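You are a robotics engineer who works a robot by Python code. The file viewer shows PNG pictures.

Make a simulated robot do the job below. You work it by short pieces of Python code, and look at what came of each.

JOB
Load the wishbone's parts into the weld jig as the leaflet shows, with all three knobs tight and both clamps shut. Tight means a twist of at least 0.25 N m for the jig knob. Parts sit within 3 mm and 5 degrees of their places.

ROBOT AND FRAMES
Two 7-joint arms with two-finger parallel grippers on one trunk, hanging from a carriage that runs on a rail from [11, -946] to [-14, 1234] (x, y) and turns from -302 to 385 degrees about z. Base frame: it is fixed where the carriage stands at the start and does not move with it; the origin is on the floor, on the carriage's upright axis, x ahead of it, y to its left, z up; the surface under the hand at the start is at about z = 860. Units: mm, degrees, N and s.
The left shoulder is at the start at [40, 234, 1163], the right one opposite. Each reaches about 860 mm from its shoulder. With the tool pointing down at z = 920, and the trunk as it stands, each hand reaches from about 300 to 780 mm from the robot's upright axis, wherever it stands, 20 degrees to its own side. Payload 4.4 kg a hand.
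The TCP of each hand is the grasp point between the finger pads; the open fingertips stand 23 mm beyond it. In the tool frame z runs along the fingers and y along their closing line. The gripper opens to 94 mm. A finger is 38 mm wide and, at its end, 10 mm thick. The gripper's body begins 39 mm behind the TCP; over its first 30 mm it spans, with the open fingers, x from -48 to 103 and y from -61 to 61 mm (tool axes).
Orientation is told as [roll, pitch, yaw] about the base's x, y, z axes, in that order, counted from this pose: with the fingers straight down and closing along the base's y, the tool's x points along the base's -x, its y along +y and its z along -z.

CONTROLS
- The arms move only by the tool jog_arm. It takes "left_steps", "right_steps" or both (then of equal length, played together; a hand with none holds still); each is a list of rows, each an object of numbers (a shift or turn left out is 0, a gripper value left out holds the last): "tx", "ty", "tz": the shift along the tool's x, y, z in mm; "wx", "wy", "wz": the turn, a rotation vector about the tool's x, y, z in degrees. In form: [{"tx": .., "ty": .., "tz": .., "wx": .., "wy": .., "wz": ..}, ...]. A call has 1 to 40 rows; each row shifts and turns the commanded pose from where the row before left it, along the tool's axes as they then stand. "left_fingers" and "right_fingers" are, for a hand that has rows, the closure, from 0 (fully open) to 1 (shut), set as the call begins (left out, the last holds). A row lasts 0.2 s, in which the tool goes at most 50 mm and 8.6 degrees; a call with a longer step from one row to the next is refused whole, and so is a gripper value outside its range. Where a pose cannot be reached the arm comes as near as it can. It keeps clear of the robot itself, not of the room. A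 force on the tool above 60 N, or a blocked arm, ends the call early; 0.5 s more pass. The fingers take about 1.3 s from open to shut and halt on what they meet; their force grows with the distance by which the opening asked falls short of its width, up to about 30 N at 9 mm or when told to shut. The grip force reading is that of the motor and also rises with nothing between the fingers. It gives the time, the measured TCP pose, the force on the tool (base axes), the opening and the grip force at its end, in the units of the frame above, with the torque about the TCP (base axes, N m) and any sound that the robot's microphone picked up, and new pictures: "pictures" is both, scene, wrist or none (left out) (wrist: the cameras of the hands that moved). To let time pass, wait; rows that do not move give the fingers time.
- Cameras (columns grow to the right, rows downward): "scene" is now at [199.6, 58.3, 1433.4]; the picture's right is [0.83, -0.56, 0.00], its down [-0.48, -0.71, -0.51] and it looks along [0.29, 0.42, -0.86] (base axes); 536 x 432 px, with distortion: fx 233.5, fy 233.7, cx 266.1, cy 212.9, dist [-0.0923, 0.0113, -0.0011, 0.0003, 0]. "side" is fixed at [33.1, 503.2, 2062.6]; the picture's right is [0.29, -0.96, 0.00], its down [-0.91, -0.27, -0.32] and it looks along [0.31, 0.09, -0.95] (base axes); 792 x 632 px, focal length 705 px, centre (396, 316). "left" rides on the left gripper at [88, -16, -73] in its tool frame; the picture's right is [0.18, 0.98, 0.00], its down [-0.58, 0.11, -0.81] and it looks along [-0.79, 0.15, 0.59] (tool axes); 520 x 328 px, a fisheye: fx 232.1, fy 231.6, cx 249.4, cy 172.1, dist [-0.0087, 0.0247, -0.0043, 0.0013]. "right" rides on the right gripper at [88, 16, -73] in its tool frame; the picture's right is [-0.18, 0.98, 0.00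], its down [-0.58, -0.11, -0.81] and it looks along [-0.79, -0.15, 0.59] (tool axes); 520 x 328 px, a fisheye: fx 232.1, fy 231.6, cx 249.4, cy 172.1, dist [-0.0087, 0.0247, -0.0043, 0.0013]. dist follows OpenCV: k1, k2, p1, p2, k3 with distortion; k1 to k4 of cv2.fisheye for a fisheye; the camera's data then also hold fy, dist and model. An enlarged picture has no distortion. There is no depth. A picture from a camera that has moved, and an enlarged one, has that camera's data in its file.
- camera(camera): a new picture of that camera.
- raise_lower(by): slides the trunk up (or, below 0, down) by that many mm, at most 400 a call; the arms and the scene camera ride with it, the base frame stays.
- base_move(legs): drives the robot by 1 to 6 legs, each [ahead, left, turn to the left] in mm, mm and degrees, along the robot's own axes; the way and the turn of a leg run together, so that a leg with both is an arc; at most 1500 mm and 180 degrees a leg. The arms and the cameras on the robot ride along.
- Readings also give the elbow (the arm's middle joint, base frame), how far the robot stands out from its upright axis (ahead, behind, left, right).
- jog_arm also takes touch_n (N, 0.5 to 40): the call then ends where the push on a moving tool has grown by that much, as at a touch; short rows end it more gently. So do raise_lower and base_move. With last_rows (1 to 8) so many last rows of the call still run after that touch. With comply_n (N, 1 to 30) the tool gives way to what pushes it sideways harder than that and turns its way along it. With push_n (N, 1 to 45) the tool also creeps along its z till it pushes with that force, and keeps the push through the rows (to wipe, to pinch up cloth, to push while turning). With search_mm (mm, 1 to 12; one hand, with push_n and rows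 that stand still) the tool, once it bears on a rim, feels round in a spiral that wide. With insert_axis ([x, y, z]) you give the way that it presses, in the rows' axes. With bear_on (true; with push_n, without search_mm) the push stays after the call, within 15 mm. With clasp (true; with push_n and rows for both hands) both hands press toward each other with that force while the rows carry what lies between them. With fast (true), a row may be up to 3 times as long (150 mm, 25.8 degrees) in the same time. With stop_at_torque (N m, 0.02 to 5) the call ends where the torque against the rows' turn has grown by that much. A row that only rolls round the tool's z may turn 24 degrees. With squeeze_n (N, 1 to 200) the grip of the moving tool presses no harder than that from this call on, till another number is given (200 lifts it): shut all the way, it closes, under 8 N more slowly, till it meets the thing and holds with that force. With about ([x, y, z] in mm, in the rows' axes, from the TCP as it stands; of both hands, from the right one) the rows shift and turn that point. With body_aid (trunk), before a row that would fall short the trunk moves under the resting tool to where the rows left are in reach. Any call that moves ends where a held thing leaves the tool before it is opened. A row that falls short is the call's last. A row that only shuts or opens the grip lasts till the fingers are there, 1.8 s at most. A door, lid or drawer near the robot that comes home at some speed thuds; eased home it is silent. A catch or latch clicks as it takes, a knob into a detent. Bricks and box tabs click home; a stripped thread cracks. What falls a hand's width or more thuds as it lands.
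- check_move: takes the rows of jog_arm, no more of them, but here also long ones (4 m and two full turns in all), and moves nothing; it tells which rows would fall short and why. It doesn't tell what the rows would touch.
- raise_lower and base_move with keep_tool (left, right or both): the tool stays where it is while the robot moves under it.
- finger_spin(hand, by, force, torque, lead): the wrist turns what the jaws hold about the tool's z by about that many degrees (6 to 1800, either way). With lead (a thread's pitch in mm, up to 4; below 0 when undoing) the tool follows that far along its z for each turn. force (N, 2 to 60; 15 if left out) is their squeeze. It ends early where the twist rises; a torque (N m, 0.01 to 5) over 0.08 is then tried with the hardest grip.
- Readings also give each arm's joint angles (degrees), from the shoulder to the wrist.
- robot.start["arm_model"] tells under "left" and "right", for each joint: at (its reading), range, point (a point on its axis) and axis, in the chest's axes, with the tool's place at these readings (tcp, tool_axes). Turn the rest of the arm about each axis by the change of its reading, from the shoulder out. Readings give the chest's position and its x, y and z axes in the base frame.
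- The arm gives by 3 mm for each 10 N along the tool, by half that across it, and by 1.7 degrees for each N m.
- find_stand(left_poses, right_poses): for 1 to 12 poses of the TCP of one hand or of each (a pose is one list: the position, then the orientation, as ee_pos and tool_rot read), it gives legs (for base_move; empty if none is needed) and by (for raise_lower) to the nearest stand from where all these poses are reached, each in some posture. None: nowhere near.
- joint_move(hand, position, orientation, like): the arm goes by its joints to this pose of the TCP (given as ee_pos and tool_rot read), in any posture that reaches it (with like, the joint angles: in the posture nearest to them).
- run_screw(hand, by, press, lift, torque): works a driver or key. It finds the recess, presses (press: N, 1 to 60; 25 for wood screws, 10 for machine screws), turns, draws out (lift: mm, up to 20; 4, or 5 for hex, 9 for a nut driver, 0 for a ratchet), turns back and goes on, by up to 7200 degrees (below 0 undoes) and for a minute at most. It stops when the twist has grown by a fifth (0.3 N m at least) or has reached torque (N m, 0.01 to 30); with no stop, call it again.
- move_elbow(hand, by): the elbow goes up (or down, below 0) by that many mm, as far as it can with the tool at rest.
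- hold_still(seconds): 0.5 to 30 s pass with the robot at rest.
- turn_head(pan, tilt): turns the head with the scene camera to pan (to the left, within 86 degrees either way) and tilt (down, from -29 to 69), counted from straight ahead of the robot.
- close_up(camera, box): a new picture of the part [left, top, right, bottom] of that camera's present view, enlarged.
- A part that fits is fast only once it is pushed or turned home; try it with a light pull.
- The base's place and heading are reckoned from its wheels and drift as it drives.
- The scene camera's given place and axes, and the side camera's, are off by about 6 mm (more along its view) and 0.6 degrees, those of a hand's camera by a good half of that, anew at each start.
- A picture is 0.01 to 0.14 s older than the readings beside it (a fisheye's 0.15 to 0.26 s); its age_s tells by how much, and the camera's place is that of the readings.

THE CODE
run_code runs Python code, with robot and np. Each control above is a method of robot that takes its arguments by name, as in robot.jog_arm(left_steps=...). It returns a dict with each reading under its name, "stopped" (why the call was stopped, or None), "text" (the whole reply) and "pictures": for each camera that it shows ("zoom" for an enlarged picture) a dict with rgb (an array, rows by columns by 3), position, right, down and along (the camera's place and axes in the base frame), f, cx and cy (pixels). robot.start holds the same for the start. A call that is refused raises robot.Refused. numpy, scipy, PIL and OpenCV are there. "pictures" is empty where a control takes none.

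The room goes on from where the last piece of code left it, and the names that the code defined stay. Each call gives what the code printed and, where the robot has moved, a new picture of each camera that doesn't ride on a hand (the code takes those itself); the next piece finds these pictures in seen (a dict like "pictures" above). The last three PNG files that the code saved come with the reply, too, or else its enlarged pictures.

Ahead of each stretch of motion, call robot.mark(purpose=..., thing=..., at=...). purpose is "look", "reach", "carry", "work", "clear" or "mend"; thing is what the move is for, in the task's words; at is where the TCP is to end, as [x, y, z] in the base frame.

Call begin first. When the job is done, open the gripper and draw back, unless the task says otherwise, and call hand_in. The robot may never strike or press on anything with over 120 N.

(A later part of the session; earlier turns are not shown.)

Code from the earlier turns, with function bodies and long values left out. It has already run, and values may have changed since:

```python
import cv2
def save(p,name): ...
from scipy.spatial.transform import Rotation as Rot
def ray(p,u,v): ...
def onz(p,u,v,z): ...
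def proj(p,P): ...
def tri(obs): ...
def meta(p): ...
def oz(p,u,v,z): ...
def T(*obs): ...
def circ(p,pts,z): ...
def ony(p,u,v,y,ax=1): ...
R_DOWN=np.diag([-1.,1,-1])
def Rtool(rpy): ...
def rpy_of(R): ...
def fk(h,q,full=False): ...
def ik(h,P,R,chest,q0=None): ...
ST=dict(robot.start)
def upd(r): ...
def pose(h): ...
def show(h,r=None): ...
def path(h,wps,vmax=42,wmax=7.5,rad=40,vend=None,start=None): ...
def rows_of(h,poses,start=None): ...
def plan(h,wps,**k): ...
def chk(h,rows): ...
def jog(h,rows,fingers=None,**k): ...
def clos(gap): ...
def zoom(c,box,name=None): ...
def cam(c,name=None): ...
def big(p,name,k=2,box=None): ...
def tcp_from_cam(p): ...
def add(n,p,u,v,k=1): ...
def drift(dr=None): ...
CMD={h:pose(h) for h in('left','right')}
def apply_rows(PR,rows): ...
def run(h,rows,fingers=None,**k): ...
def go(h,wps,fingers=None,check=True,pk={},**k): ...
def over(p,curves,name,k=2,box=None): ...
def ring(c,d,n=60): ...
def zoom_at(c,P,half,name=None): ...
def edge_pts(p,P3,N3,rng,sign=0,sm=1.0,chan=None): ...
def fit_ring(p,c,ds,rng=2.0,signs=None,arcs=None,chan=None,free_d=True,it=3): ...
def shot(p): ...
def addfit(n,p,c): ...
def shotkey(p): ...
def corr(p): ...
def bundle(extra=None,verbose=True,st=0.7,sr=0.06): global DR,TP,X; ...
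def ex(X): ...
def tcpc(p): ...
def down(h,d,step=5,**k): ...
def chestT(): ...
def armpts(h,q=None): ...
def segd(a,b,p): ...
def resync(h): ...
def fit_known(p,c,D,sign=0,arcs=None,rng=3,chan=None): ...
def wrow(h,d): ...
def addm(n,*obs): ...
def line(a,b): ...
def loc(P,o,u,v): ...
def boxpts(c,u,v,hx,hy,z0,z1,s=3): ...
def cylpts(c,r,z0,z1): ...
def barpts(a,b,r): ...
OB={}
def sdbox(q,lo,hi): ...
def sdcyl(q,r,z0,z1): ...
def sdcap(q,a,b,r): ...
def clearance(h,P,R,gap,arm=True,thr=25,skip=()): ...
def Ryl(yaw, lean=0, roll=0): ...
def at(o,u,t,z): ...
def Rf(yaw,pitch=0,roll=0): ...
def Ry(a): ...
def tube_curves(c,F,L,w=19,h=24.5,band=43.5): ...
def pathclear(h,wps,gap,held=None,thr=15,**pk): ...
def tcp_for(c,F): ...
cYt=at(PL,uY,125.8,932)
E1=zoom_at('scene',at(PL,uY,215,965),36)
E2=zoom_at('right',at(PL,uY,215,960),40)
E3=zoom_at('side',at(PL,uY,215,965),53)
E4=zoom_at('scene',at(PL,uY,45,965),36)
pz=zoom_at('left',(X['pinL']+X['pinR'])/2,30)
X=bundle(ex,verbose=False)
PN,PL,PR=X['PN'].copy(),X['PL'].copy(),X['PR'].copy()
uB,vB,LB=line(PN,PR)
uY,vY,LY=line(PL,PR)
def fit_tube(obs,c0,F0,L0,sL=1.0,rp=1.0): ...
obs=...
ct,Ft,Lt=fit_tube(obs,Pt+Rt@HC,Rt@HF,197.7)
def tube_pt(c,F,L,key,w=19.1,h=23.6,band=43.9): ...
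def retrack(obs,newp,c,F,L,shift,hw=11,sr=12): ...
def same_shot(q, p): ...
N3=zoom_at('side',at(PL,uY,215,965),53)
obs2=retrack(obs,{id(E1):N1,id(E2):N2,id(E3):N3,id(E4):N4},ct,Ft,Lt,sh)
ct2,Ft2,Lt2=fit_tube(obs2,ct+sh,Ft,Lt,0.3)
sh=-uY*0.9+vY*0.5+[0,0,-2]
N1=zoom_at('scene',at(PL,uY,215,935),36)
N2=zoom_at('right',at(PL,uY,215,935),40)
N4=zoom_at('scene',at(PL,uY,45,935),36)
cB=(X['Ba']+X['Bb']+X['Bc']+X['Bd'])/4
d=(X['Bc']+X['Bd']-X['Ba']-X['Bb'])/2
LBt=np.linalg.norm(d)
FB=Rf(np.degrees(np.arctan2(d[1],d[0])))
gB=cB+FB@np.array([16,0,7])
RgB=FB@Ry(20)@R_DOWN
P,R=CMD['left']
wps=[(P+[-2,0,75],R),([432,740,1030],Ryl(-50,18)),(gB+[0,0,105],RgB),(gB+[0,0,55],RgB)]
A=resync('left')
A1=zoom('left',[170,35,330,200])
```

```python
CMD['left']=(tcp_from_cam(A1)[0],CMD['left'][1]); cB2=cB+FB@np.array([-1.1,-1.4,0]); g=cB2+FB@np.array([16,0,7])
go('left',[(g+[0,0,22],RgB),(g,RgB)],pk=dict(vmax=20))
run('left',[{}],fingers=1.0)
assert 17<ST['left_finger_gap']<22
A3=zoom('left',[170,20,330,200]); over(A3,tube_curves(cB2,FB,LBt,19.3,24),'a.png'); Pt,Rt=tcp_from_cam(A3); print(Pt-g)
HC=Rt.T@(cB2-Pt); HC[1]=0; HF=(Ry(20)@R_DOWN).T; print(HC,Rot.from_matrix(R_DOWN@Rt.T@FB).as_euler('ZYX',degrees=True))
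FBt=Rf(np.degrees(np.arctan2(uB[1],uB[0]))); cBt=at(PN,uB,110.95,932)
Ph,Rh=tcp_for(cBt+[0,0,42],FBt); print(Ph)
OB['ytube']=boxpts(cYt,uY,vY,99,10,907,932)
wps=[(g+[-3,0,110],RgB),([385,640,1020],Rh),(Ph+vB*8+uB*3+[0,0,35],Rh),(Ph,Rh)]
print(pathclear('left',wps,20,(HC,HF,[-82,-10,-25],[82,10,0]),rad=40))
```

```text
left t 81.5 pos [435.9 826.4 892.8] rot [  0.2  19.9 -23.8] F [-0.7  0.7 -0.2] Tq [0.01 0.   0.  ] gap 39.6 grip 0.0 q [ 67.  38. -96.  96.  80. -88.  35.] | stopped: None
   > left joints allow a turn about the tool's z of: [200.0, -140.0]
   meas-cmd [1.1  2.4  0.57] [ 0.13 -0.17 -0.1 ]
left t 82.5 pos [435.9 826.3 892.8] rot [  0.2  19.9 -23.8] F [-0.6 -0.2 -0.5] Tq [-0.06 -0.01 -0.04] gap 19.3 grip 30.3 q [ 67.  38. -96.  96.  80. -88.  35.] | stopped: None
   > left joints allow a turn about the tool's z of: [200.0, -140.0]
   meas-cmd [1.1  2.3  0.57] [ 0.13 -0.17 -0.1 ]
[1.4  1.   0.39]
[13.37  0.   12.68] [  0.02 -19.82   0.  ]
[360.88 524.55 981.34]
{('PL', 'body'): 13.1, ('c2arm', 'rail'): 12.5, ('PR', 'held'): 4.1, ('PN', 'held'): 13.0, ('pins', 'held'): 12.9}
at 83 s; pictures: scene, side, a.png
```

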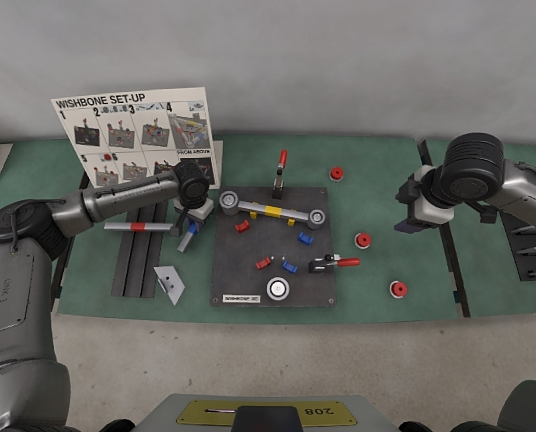

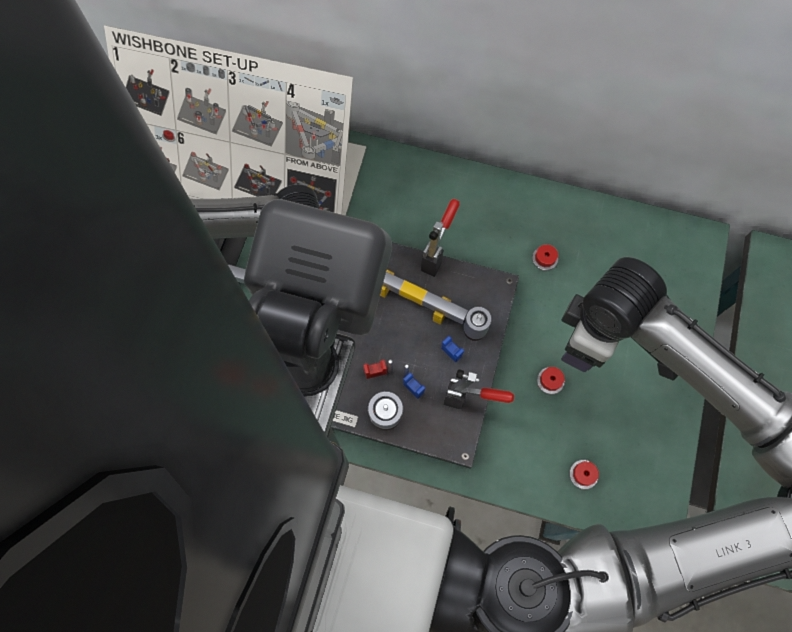

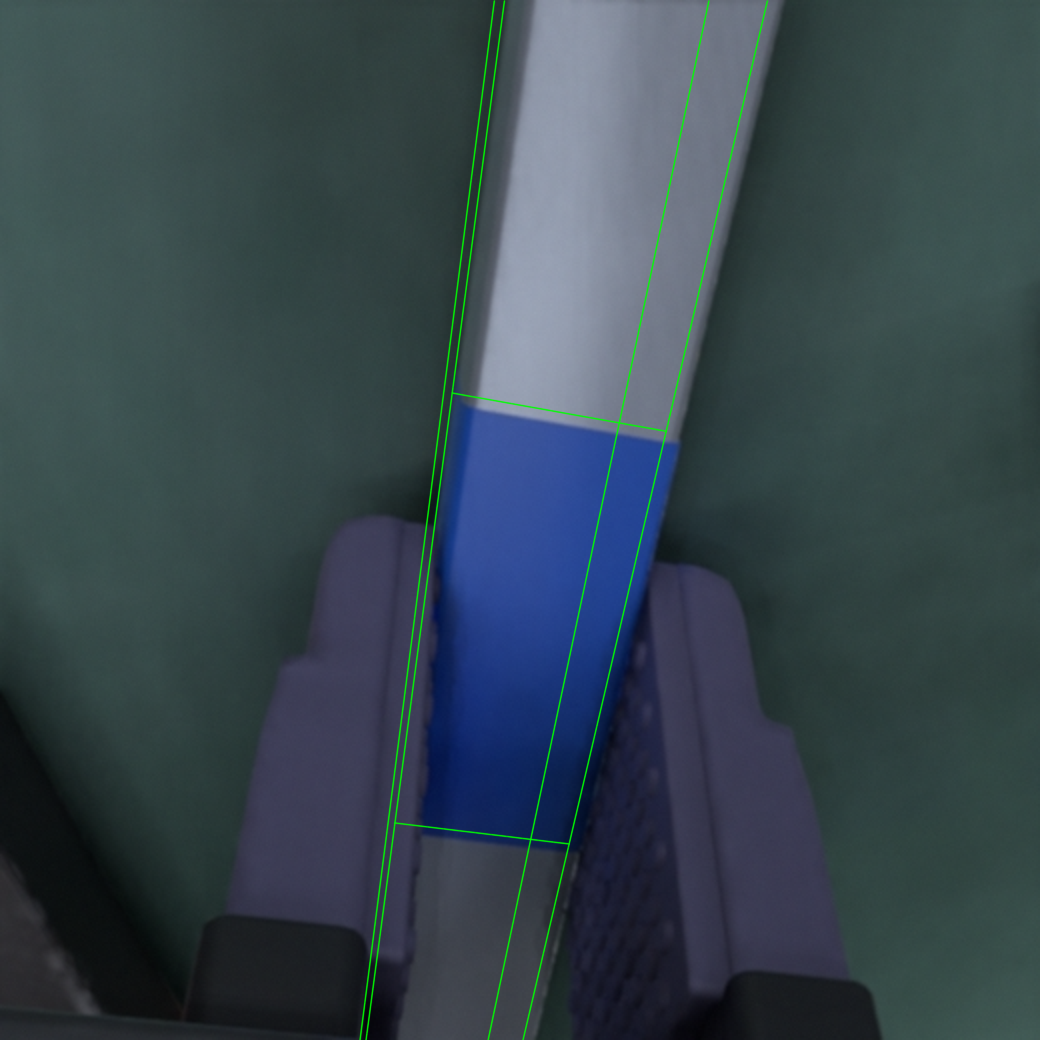

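```python
HC=HC+HF@np.array([1.0,0,0]); Ph,Rh=tcp_for(cBt+[0,0,44],FBt)
resync('left')
wps=[(g+[-3,0,110],RgB),([385,640,1020],Rh),(Ph+vB*8+uB*3+[0,0,35],Rh),(Ph,Rh)]
robot.mark(purpose='carry',thing='blue tube',at=tcp_for(cBt,FBt)[0].tolist())
go('left',wps,pk=dict(rad=40))
A=resync('left'); Pt,Rt=tcp_from_cam(A); print(Pt-Ph,rpy_of(Rt),rpy_of(Rh))
E1=zoom_at('scene',at(PN,uB,30,955),36); big(E1,'a.png')
E2=zoom_at('right',at(PN,uB,185,955),42); big(E2,'b.png')
E3=zoom_at('side',at(PN,uB,105,955),80); save(E3,'c.png')
```

```text
left t 85.7 pos [361.  527.  983.2] rot [  0.   19.8 -29.1] F [ 1.1  0.1 -1.7] Tq [-0.01 -0.03  0.02] gap 19.3 grip 30.0 q [ 72.   1. -94.  92.  90. -96.  62.] | stopped: None
   > left joints allow a turn about the tool's z of: [230.0, -110.0]
   meas-cmd [ 0.99  1.96 -0.14] [-0.1  -0.17  0.15]
[ 1.64 -0.32 -0.53] [ -0.04  19.74 -29.24] [  0.    20.   -29.25]
at 86 s; pictures: scene, side, a.png, b.png, c.png
```

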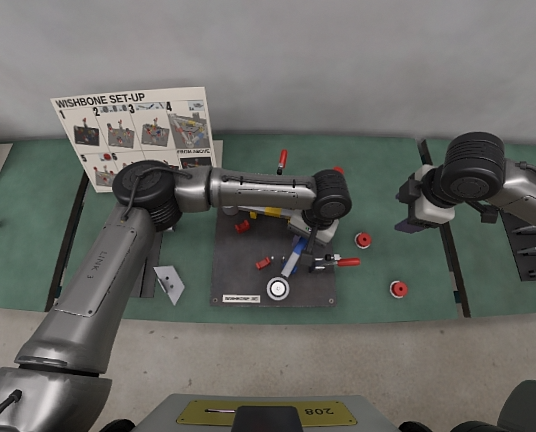

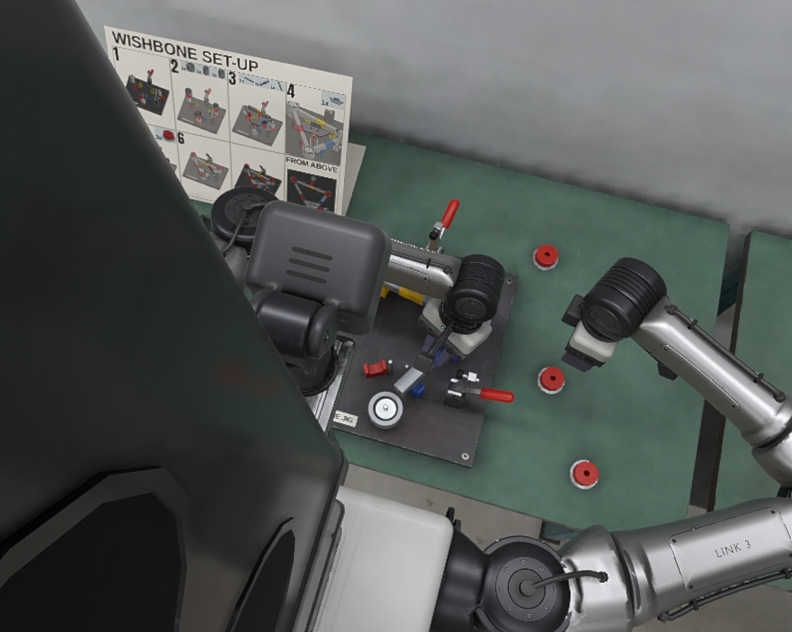

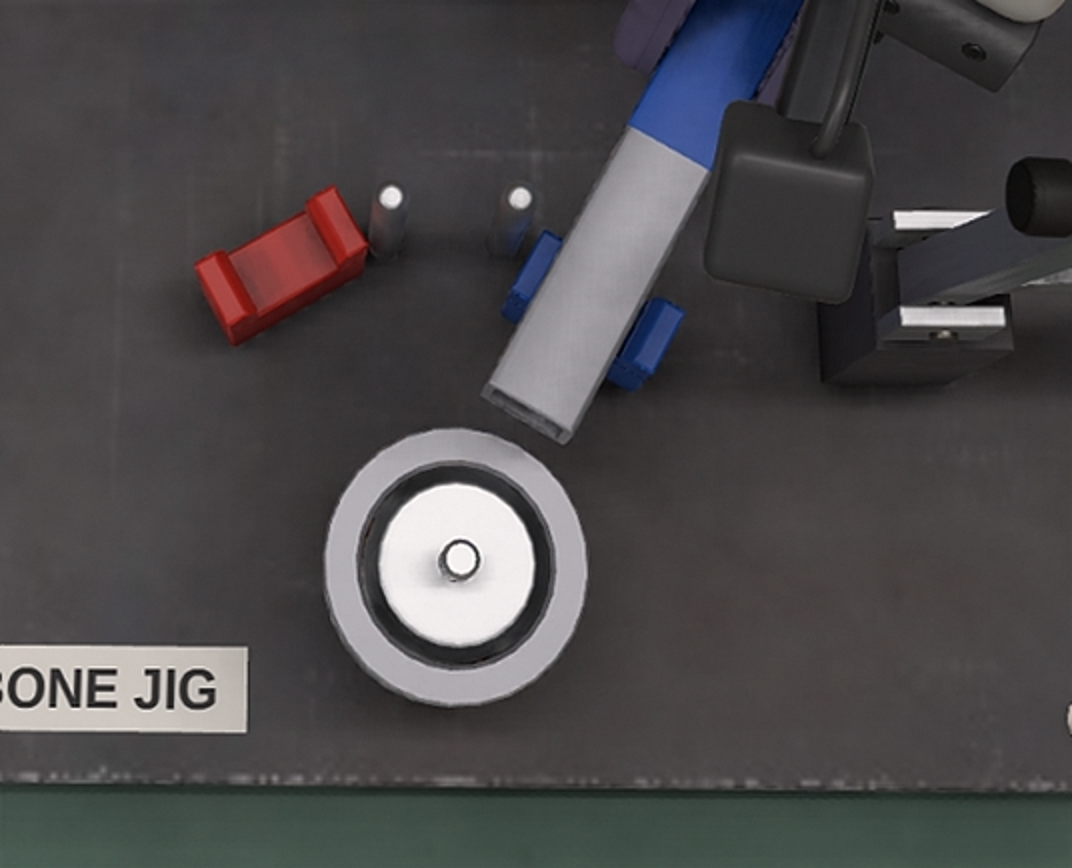

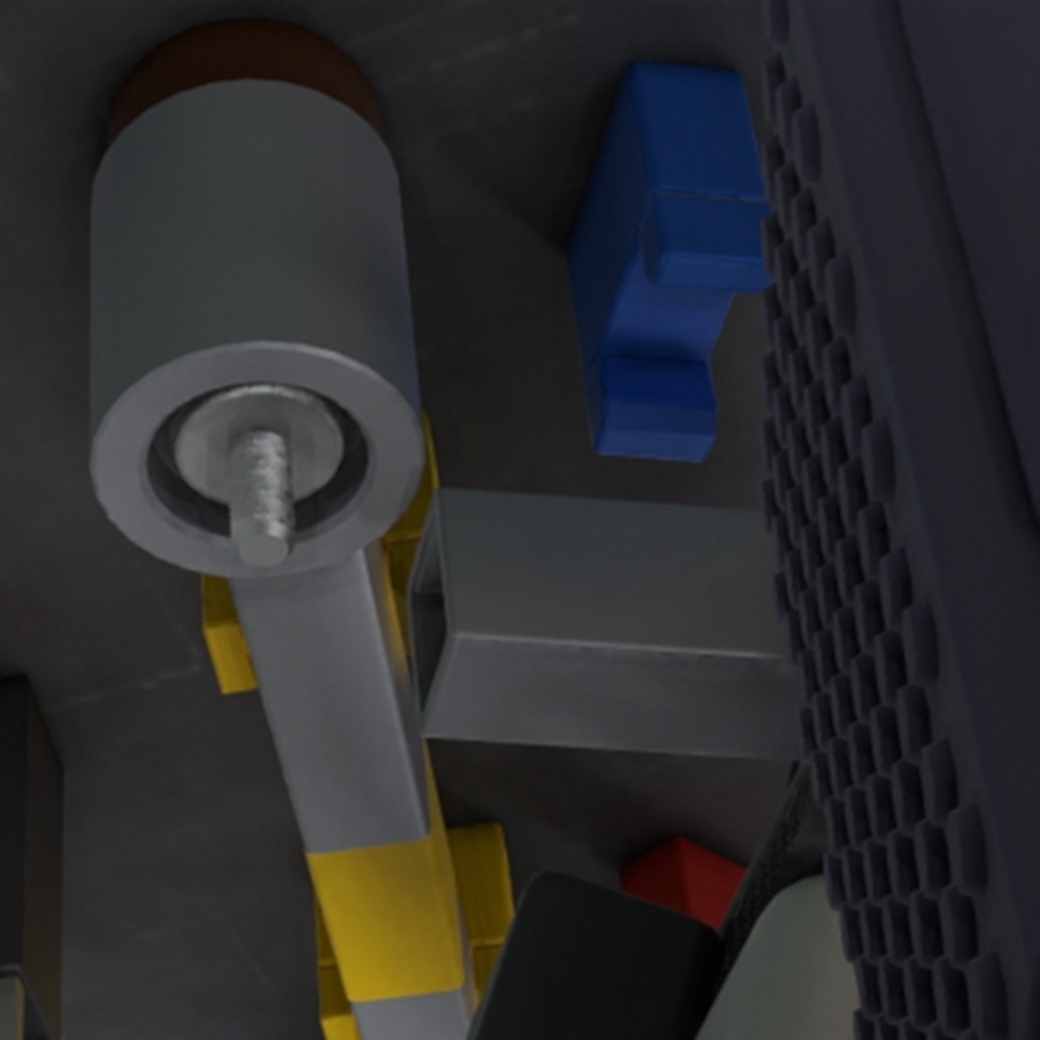

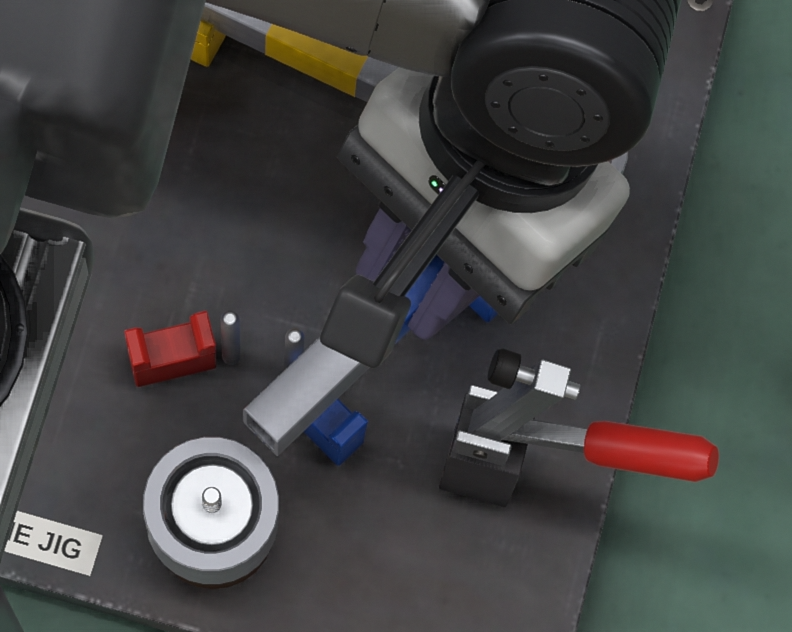

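```python
add('PN',E1,460.5,558.5,2); add('pinL',E1,391,196,2); add('pinR',E1,520,198,2); add('PN',E3,211,496); add('PR',E2,264,548,2)
X=bundle(ex,verbose=False); PN,PL,PR=X['PN'].copy(),X['PL'].copy(),X['PR'].copy(); uB,vB,LB=line(PN,PR); uR,vR,LR=line(PN,PL); uY,vY,LY=line(PL,PR); print(PN,PL,PR,LB)
obs=[(E1,489,381,2,(-1,1,0)),(E1,572,430,2,(-1,-1,0)),(E1,481,394,2,(-1,1,1)),(E1,564,445,2,(-1,-1,1)),(E1,628,126,2,(-.5,1,0)),(E1,711,171,2,(-.5,-1,0)),
(E3,245,407,1,(-1,1,0)),(E3,279,440,1,(-1,-1,0)),(E3,243,422,1,(-1,1,1)),(E3,277,456,1,(-1,-1,1)),
(E2,440,489,2,(1,-1,1)),(E2,455,635,2,(1,-1,0)),(E2,424,737,2,(1,1,0)),(E2,409,593,2,(1,1,1))]
ct,Ft,Lt=fit_tube(obs,Pt+Rt@HC,Rt@HF,163)
print('centre',loc(ct,PN,uB,vB),'ends',loc(ct-Ft[:,0]*Lt/2,PN,uB,vB),loc(ct+Ft[:,0]*Lt/2,PN,uB,vB), 'from hand',loc(Pt+Rt@HC,PN,uB,vB))
for p in (E1,E3): r_=fit_ring(p,[PN[0],PN[1],935],[56],1.2,[-1]); print(loc(r_[0],PN,uB,vB),r_[1:])
r_=fit_ring(E2,[PR[0],PR[1],944],[42],1.2,[0]); print(loc(r_[0],PN,uB,vB),r_[1:])
```

```text
[249.23 586.75 949.61] [481.04 724.31 964.09] [436.69 481.75 958.79] 214.86527784187913
tube [348.47 534.85 976.95 -28.81   0.61   0.02 163.31  19.26  23.85  44.11] [0.1 0.5 0.2 0.4 0.4 0.1 0.4 0.7 0.4 0.4 0.2 0.1 0.2 0.3]
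centre [111.9   3.2 976.9] ends [ 30.3   2.6 977.8] [193.6   3.8 976.1] from hand [112.5   0.8 975.4]
[ -0.5  -0.1 935. ] (array([54.9]), 0.05)
[ -0.3   0.3 935. ] (array([55.]), 0.05)
[215.    1.2 944. ] (array([42.]), 0.04)
at 86 s; pictures: none, as the robot has not moved
```

```python
sh=-uB*1.1-vB*3.1+[0,0,-4]
run('left',[wrow('left',sh/2)]*2)
N1=zoom_at('scene',at(PN,uB,30,955),36); N2=zoom_at('right',at(PN,uB,185,955),42); N3=zoom_at('side',at(PN,uB,105,955),80)
same_shot(N1,E1); same_shot(N2,E2)
obs2=retrack(obs,{id(E1):N1,id(E2):N2,id(E3):N3},ct,Ft,Lt,sh,hw=9,sr=14)
ct2,Ft2,Lt2=fit_tube(obs2,ct+sh,Ft,Lt,0.3)
print('centre',loc(ct2,PN,uB,vB),'ends',loc(ct2-Ft2[:,0]*Lt2/2,PN,uB,vB),loc(ct2+Ft2[:,0]*Lt2/2,PN,uB,vB))
for p in (N1,N3): r_=fit_ring(p,[PN[0],PN[1],935],[56],1.2,[-1]); print(loc(r_[0],PN,uB,vB),r_[1:])
r_=fit_ring(N2,[PR[0],PR[1],944],[42],1.2,[0]); print(loc(r_[0],PN,uB,vB),r_[1:])
for p,n in((N1,'a.png'),(N2,'b.png'),(N3,'c.png')): over(p,tube_curves(ct2,Ft2,Lt2,19.1,23.6,43.9),n,1)
```

```text
left t 86.6 pos [360.5 523.5 979.7] rot [  0.   19.8 -29.1] F [-0.4  0.3 -1.4] Tq [ 0.   -0.03 -0.02] gap 19.3 grip 30.3 q [ 72.   0. -94.  91.  89. -96.  62.] | stopped: None
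   > left joints allow a turn about the tool's z of: [230.0, -110.0]
   meas-cmd [1.54 0.19 0.76] [0. 0. 0.]
  cam moved by [0. 0. 0.]
  cam moved by [-0.1  0.  -0.1]
11 of 14 tracked
tube [346.04 531.73 973.5  -29.     1.09  -0.44 163.1   19.27  24.17  43.97] [0.1 0.5 0.3 0.2 0.3 0.  0.3 0.5 0.3 0.3 0.1]
centre [111.4  -0.7 973.5] ends [ 29.8  -1.1 975.1] [192.9  -0.3 971.9]
[ -0.3   0.  935. ] (array([54.9]), 0.05)
[ -0.3   0.3 935. ] (array([55.]), 0.05)
[214.9   1.2 944. ] (array([42.]), 0.04)
at 87 s; pictures: scene, side, a.png, b.png, c.png
```

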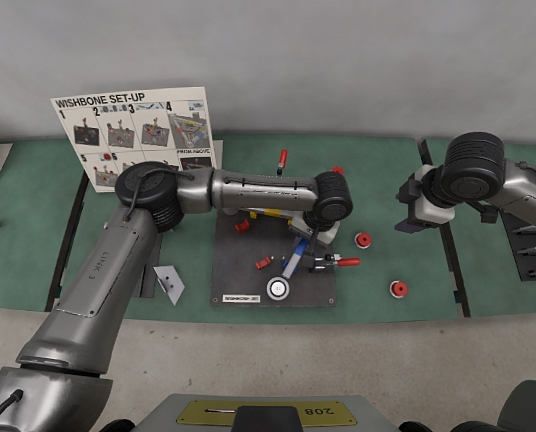

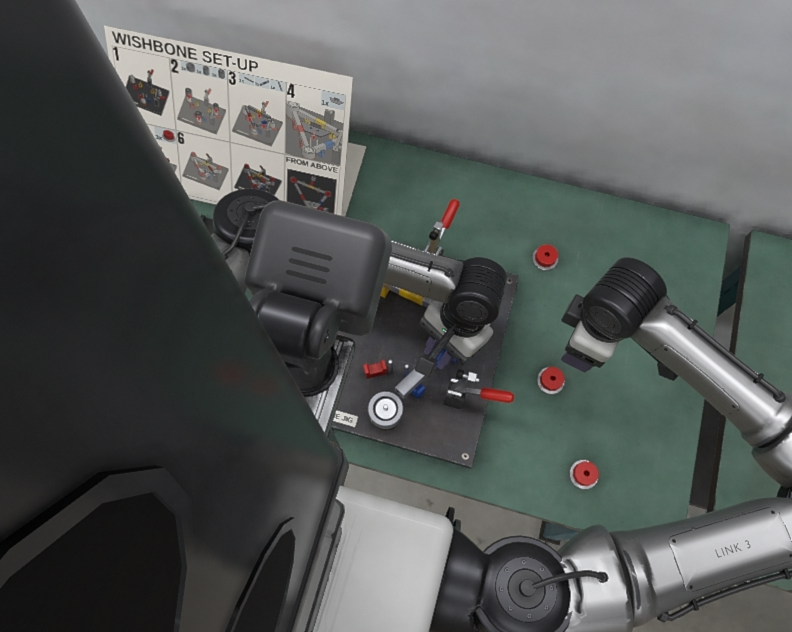

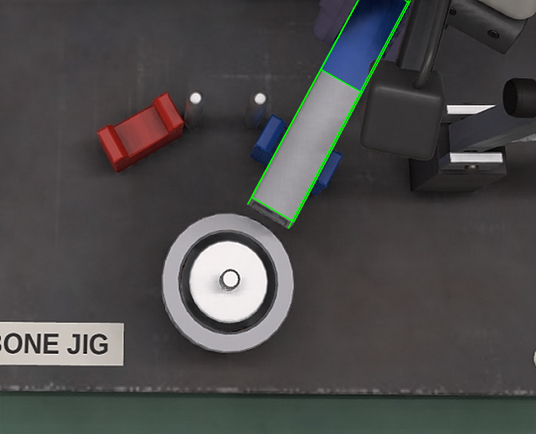

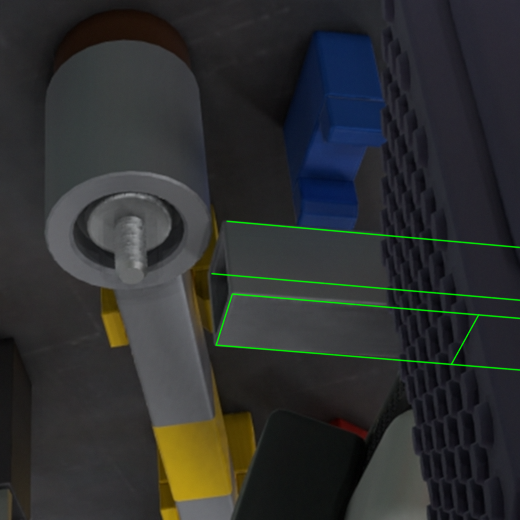

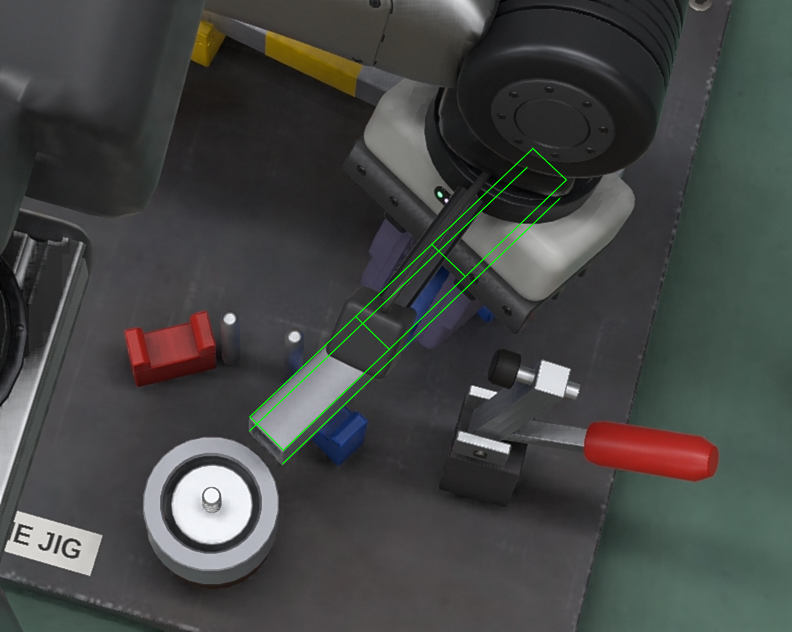

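```python
sh=-uB*0.6+vB*0.4+[0,0,-2]
run('left',[wrow('left',sh)]+[wrow('left',[0,0,-5])]*9,touch_n=5)
N1=zoom_at('scene',at(PN,uB,30,935),36); N2=zoom_at('right',at(PN,uB,185,935),42); N3=zoom_at('side',at(PN,uB,105,935),80)
for p,n in((N1,'a.png'),(N2,'b.png'),(N3,'c.png')): over(p,tube_curves(cBt,FBt,163.2,19.1,23.6,43.9),n,1)
A=resync('left'); print(tcp_from_cam(A)[0],tcp_for(cBt,FBt)[0])
```

```text
left t 89.2 pos [358.1 523.7 940.7] rot [  0.   19.8 -29.1] F [ 0.6 -0.5 -1.8] Tq [-0.04 -0.04  0.01] gap 19.3 grip 30.1 q [ 69.   0. -96.  88.  86. -93.  60.] | stopped: stopped in row 10 (left hand): the force on the tool changed by as much as was asked; the commanded pose now lies on the row's line, as far along as the tool got
   > left joints allow a turn about the tool's z of: [230.0, -110.0]
   > stopped in row 10 (left hand): the force on the tool changed by as much as was asked; the commanded pose now lies on the row's line, as far along as the tool got
[357.75 522.11 940.22] [360.01 525.04 939.34]
at 89 s; pictures: scene, side, a.png, b.png, c.png
```

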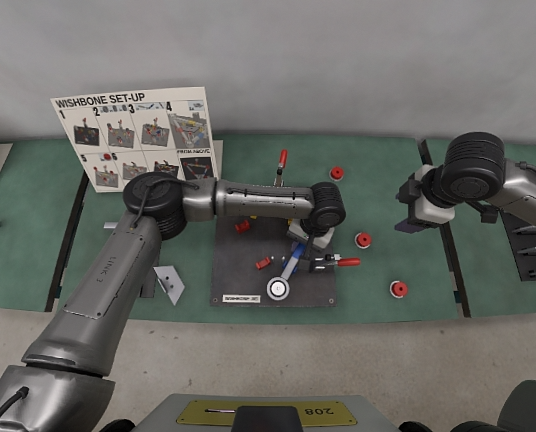

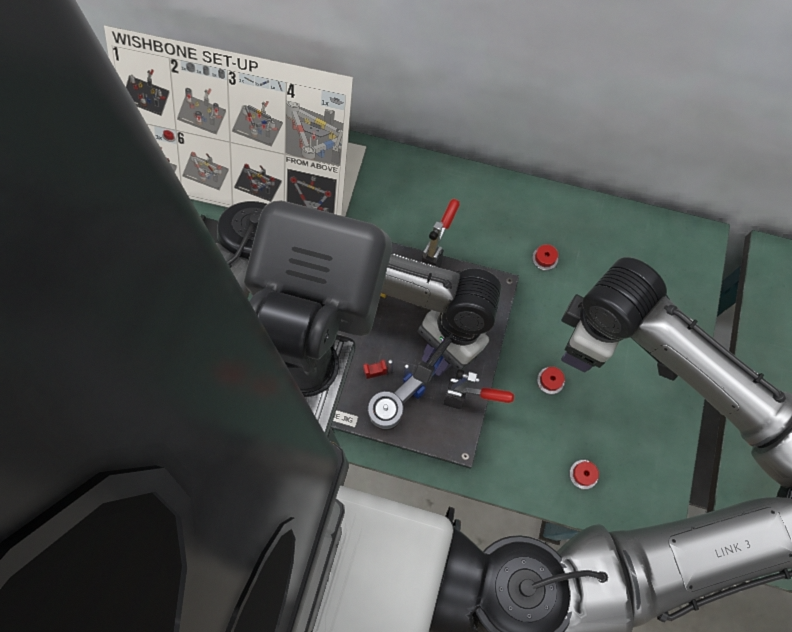

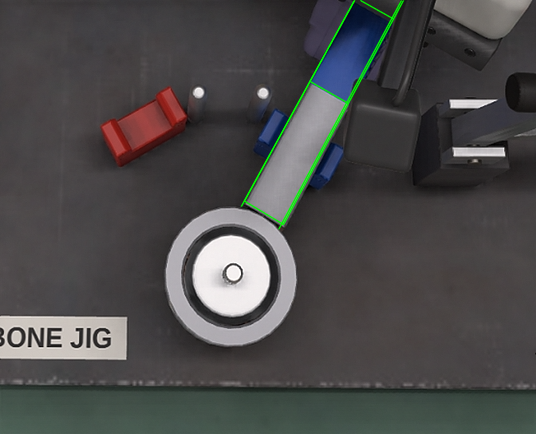

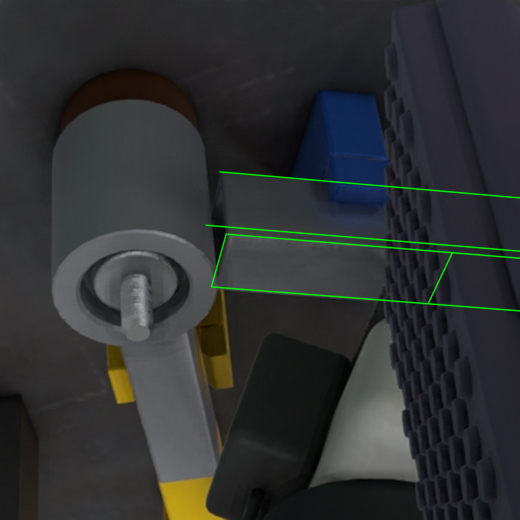

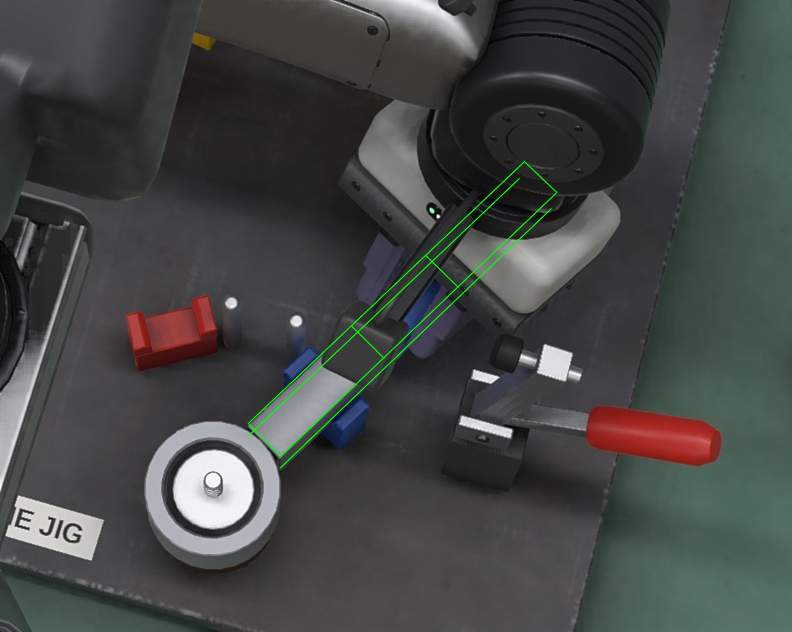

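```python
robot.mark(purpose='clear',thing='blue tube',at=[365,535,1020])
run('left',[{}],fingers=clos(38))
cR=(X['Ra']+X['Rb']+X['Rc']+X['Rd'])/4; d=(X['Ra']+X['Rb']-X['Rc']-X['Rd'])/2; LRt=np.linalg.norm(d); FR=Rf(np.degrees(np.arctan2(d[1],d[0]))); print(cR,LRt,rpy_of(FR@R_DOWN))
gR=cR+FR@np.array([10,0,6]); RgR=FR@Ry(10)@R_DOWN
P,R=CMD['left']; OB['btube']=boxpts(cBt,uB,vB,82,10,907,932)
wps=[(P+vB*4+uB*3+[0,0,70],R),([375,640,1030],Ryl(-20,18)),(gR+[0,-25,120],Ryl(82,11)),(gR+[0,0,55],RgR)]
print(pathclear('left',wps,38,rad=35))
robot.mark(purpose='reach',thing='red tube',at=gR.tolist())
go('left',wps,pk=dict(rad=35))
A=resync('left'); A1=zoom('left',[170,35,330,200]); over(A1,tube_curves(cR,FR,LRt,19.3,24),'a.png'); print(tcp_from_cam(A1)[0]-gR); big(A,'b.png')
```

```text
left t 90.2 pos [358.  523.7 940.8] rot [  0.   19.8 -29.1] F [-0.3 -0.2 -0.1] Tq [-0.02  0.01  0.  ] gap 37.9 grip 0.2 q [ 69.   0. -96.  88.  86. -93.  60.] | stopped: None
   > left joints allow a turn about the tool's z of: [230.0, -110.0]
   meas-cmd [0.13 1.06 0.42] [0. 0. 0.]
[413.36 997.32 898.23] 213.0227097892976 [ 0.    0.   90.78]
{('c2base', 'finger'): 5.1, ('c2arm', 'rail'): 7.9, ('bluecr', 'finger'): 12.5, ('btube', 'finger'): 6.6}
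left t 95.3 pos [ 415.2 1009.4  957.9] rot [ 0.5 10.  90.8] F [0.4 0.3 0.3] Tq [ 0.   -0.02 -0.01] gap 37.9 grip 0.1 q [ 62.  73. -84. 108.  84. -67. 124.] | stopped: None
   > left joints allow a turn about the tool's z of: [290.0, -40.0]
   meas-cmd [ 1.97  2.08 -1.33] [-0.01  0.49 -0.06]
[ 2.63  1.85 51.84]
at 95 s; pictures: scene, side, a.png, b.png
```

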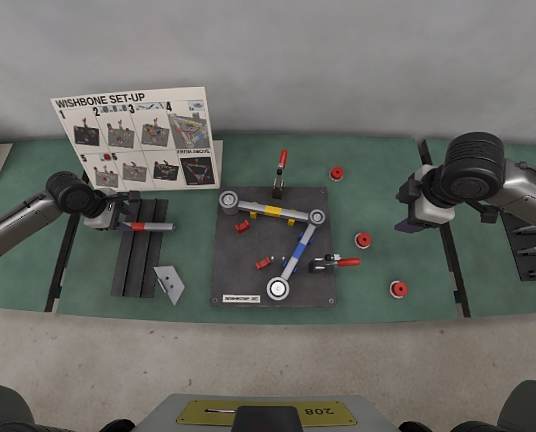

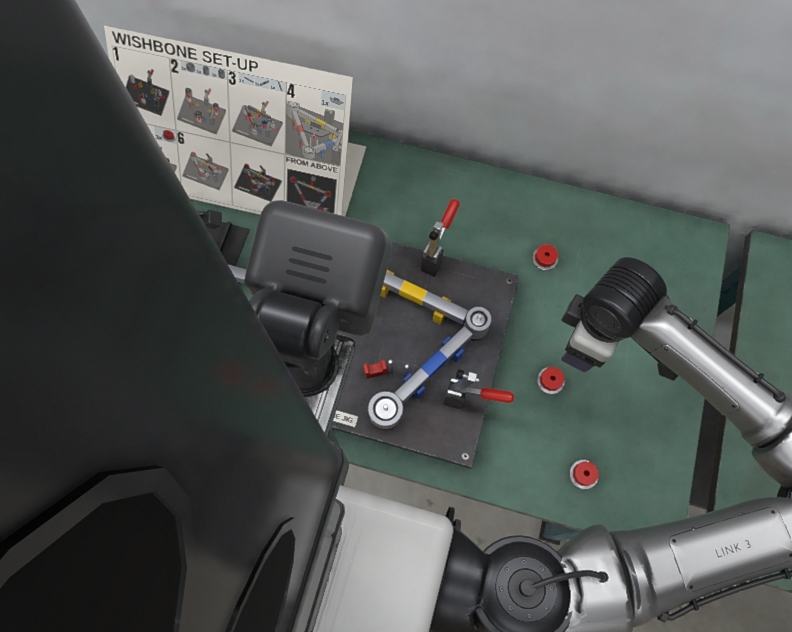

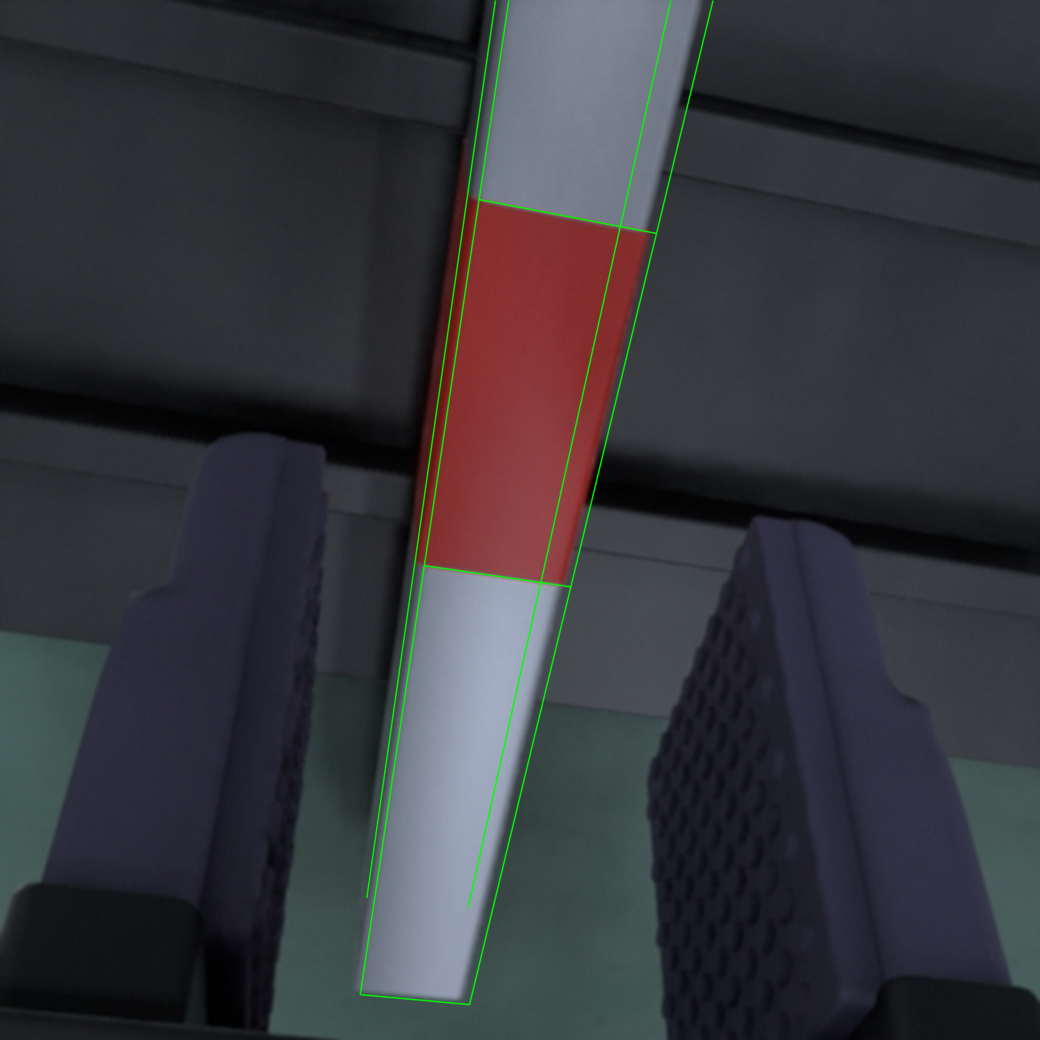

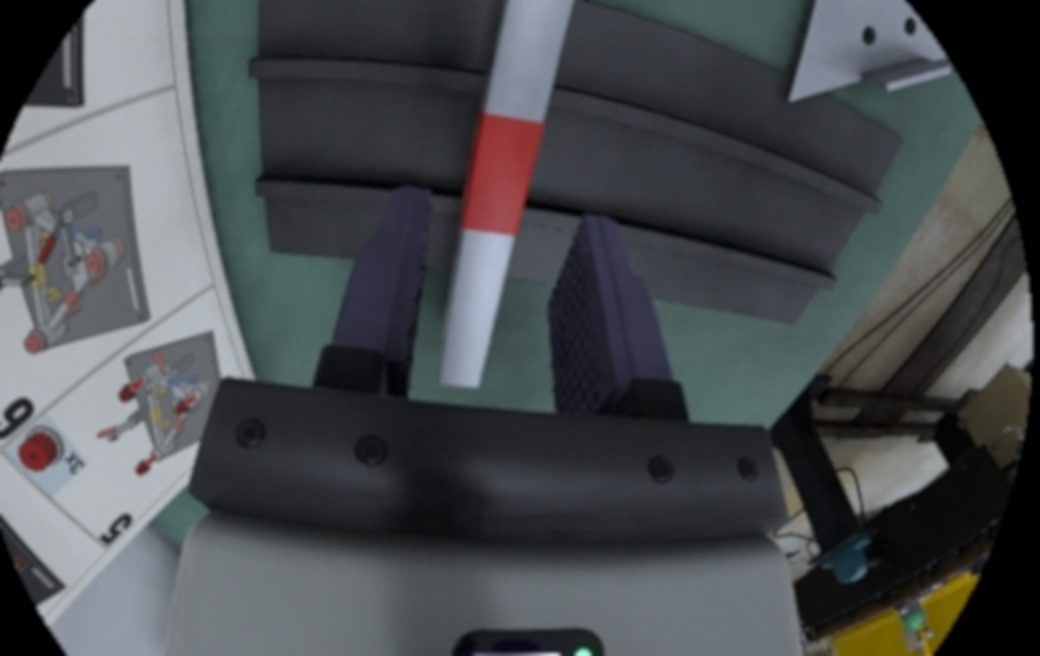

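```python
CMD['left']=(tcp_from_cam(A1)[0],CMD['left'][1]); cR2=cR+FR@np.array([0,-1.0,0]); g=cR2+FR@np.array([10,0,6])
go('left',[(g+[0,0,22],RgR),(g,RgR)],pk=dict(vmax=20))
run('left',[{}],fingers=1.0)
assert 17<ST['left_finger_gap']<22
A3=zoom('left',[170,20,330,200]); over(A3,tube_curves(cR2,FR,LRt,19.3,24),'a.png',1); Pt,Rt=tcp_from_cam(A3); print(Pt-g)
HC=Rt.T@(cR2-Pt); HC[1]=0; HF=(Ry(10)@R_DOWN).T; print(HC,Rot.from_matrix(R_DOWN@Rt.T@FR).as_euler('ZYX',degrees=True))
FRt=Rf(np.degrees(np.arctan2(uR[1],uR[0]))); cRt=at(PN,uR,135.6,932)
Ph,Rh=tcp_for(cRt+[0,0,51],FRt); print(Ph)
wps=[(g+[0,-3,110],RgR),(Ph+[0,60,40],Ryl(38,10)),(Ph+[0,0,30],Rh),(Ph,Rh)]
resync('left')
print(pathclear('left',wps,20,(HC,HF,[-107,-10,-25],[107,10,0]),rad=40))
```

```text
left t 96.8 pos [ 412.  1006.1  904.6] rot [ 0.1  9.9 90.8] F [-0.5 -0.6 -0.5] Tq [0.   0.01 0.  ] gap 37.9 grip 0.1 q [ 57.  70. -86. 105.  81. -62. 124.] | stopped: None
   > left joints allow a turn about the tool's z of: [290.0, -40.0]
   meas-cmd [-2.23 -1.23  0.37] [0.1  0.1  0.01]
left t 97.8 pos [ 412.2 1006.2  904.7] rot [-0.4  9.8 90.8] F [ 0.2 -0.9  0.1] Tq [ 0.02  0.02 -0.01] gap 19.6 grip 30.2 q [ 57.  70. -86. 105.  80. -61. 124.] | stopped: None
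   > left joints allow a turn about the tool's z of: [290.0, -40.0]
   meas-cmd [-2.03 -1.13  0.47] [ 0.21 -0.39  0.09]
[-1.51 -1.01  2.3 ]
[7.48 0.   9.71] [-0.01 -9.72  0.41]
[373.63 660.57 991.26]
{('PL', 'held'): 7.1}
at 98 s; pictures: scene, side, a.png
```

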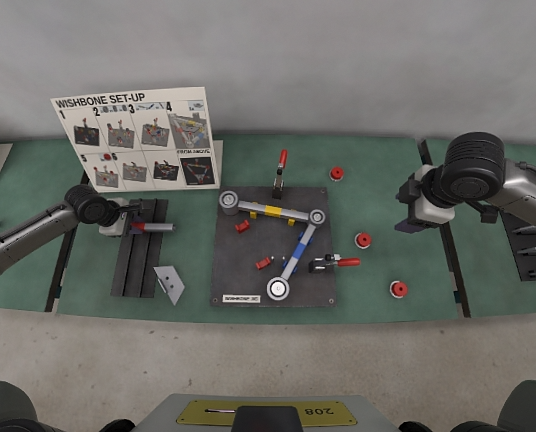

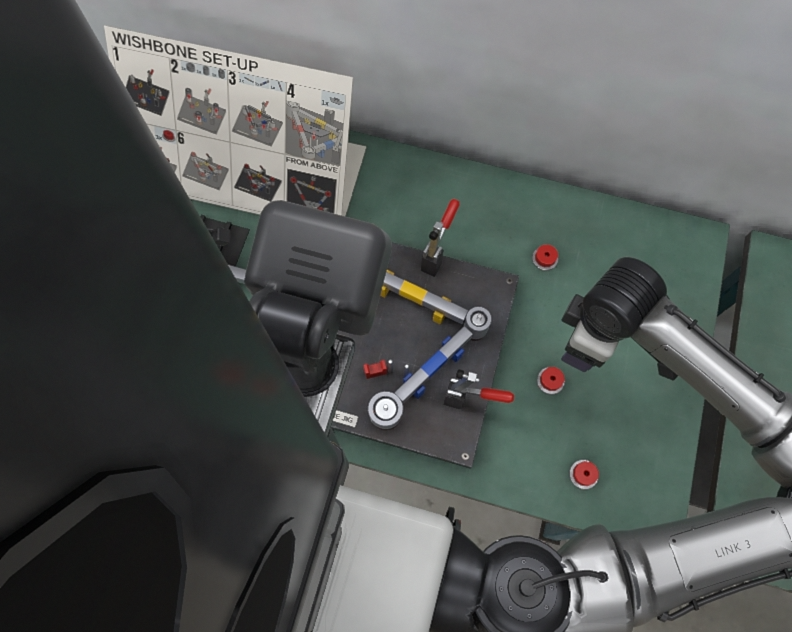

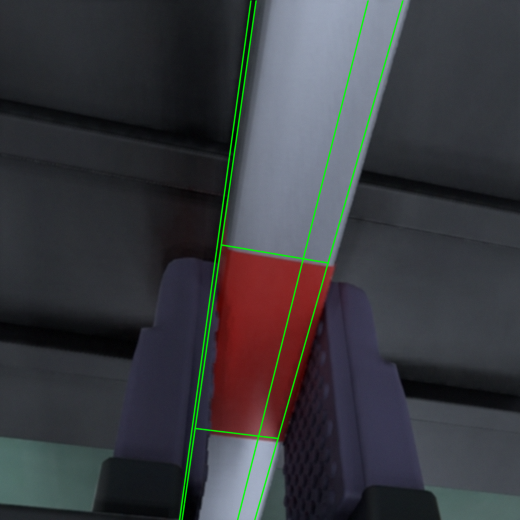

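```python
robot.mark(purpose='carry',thing='red tube',at=tcp_for(cRt,FRt)[0].tolist())
go('left',wps,pk=dict(rad=40))
A=resync('left'); Pt,Rt=tcp_from_cam(A); print(Pt-Ph,rpy_of(Rt),rpy_of(Rh))
E1=zoom_at('scene',at(PN,uR,40,960),36); big(E1,'a.png')
E4=zoom_at('scene',at(PN,uR,235,960),36); big(E4,'b.png')
E3=zoom_at('side',at(PN,uR,40,960),53); save(E3,'c.png')
```

```text
left t 101.3 pos [374.8 661.2 994. ] rot [-0.2 10.6 30.5] F [-0.2 -0.5 -3.3] Tq [0.05 0.   0.01] gap 19.6 grip 29.8 q [ 70.  28. -89. 116.  80. -85. 117.] | stopped: None
   > left joints allow a turn about the tool's z of: [290.0, -60.0]
   meas-cmd [1.17 0.63 2.74] [-0.47  0.42 -0.15]
[ 1.39 -0.85  1.04] [-0.23 10.57 30.56] [ 0.   10.   30.69]
at 101 s; pictures: scene, side, a.png, b.png, c.png
```

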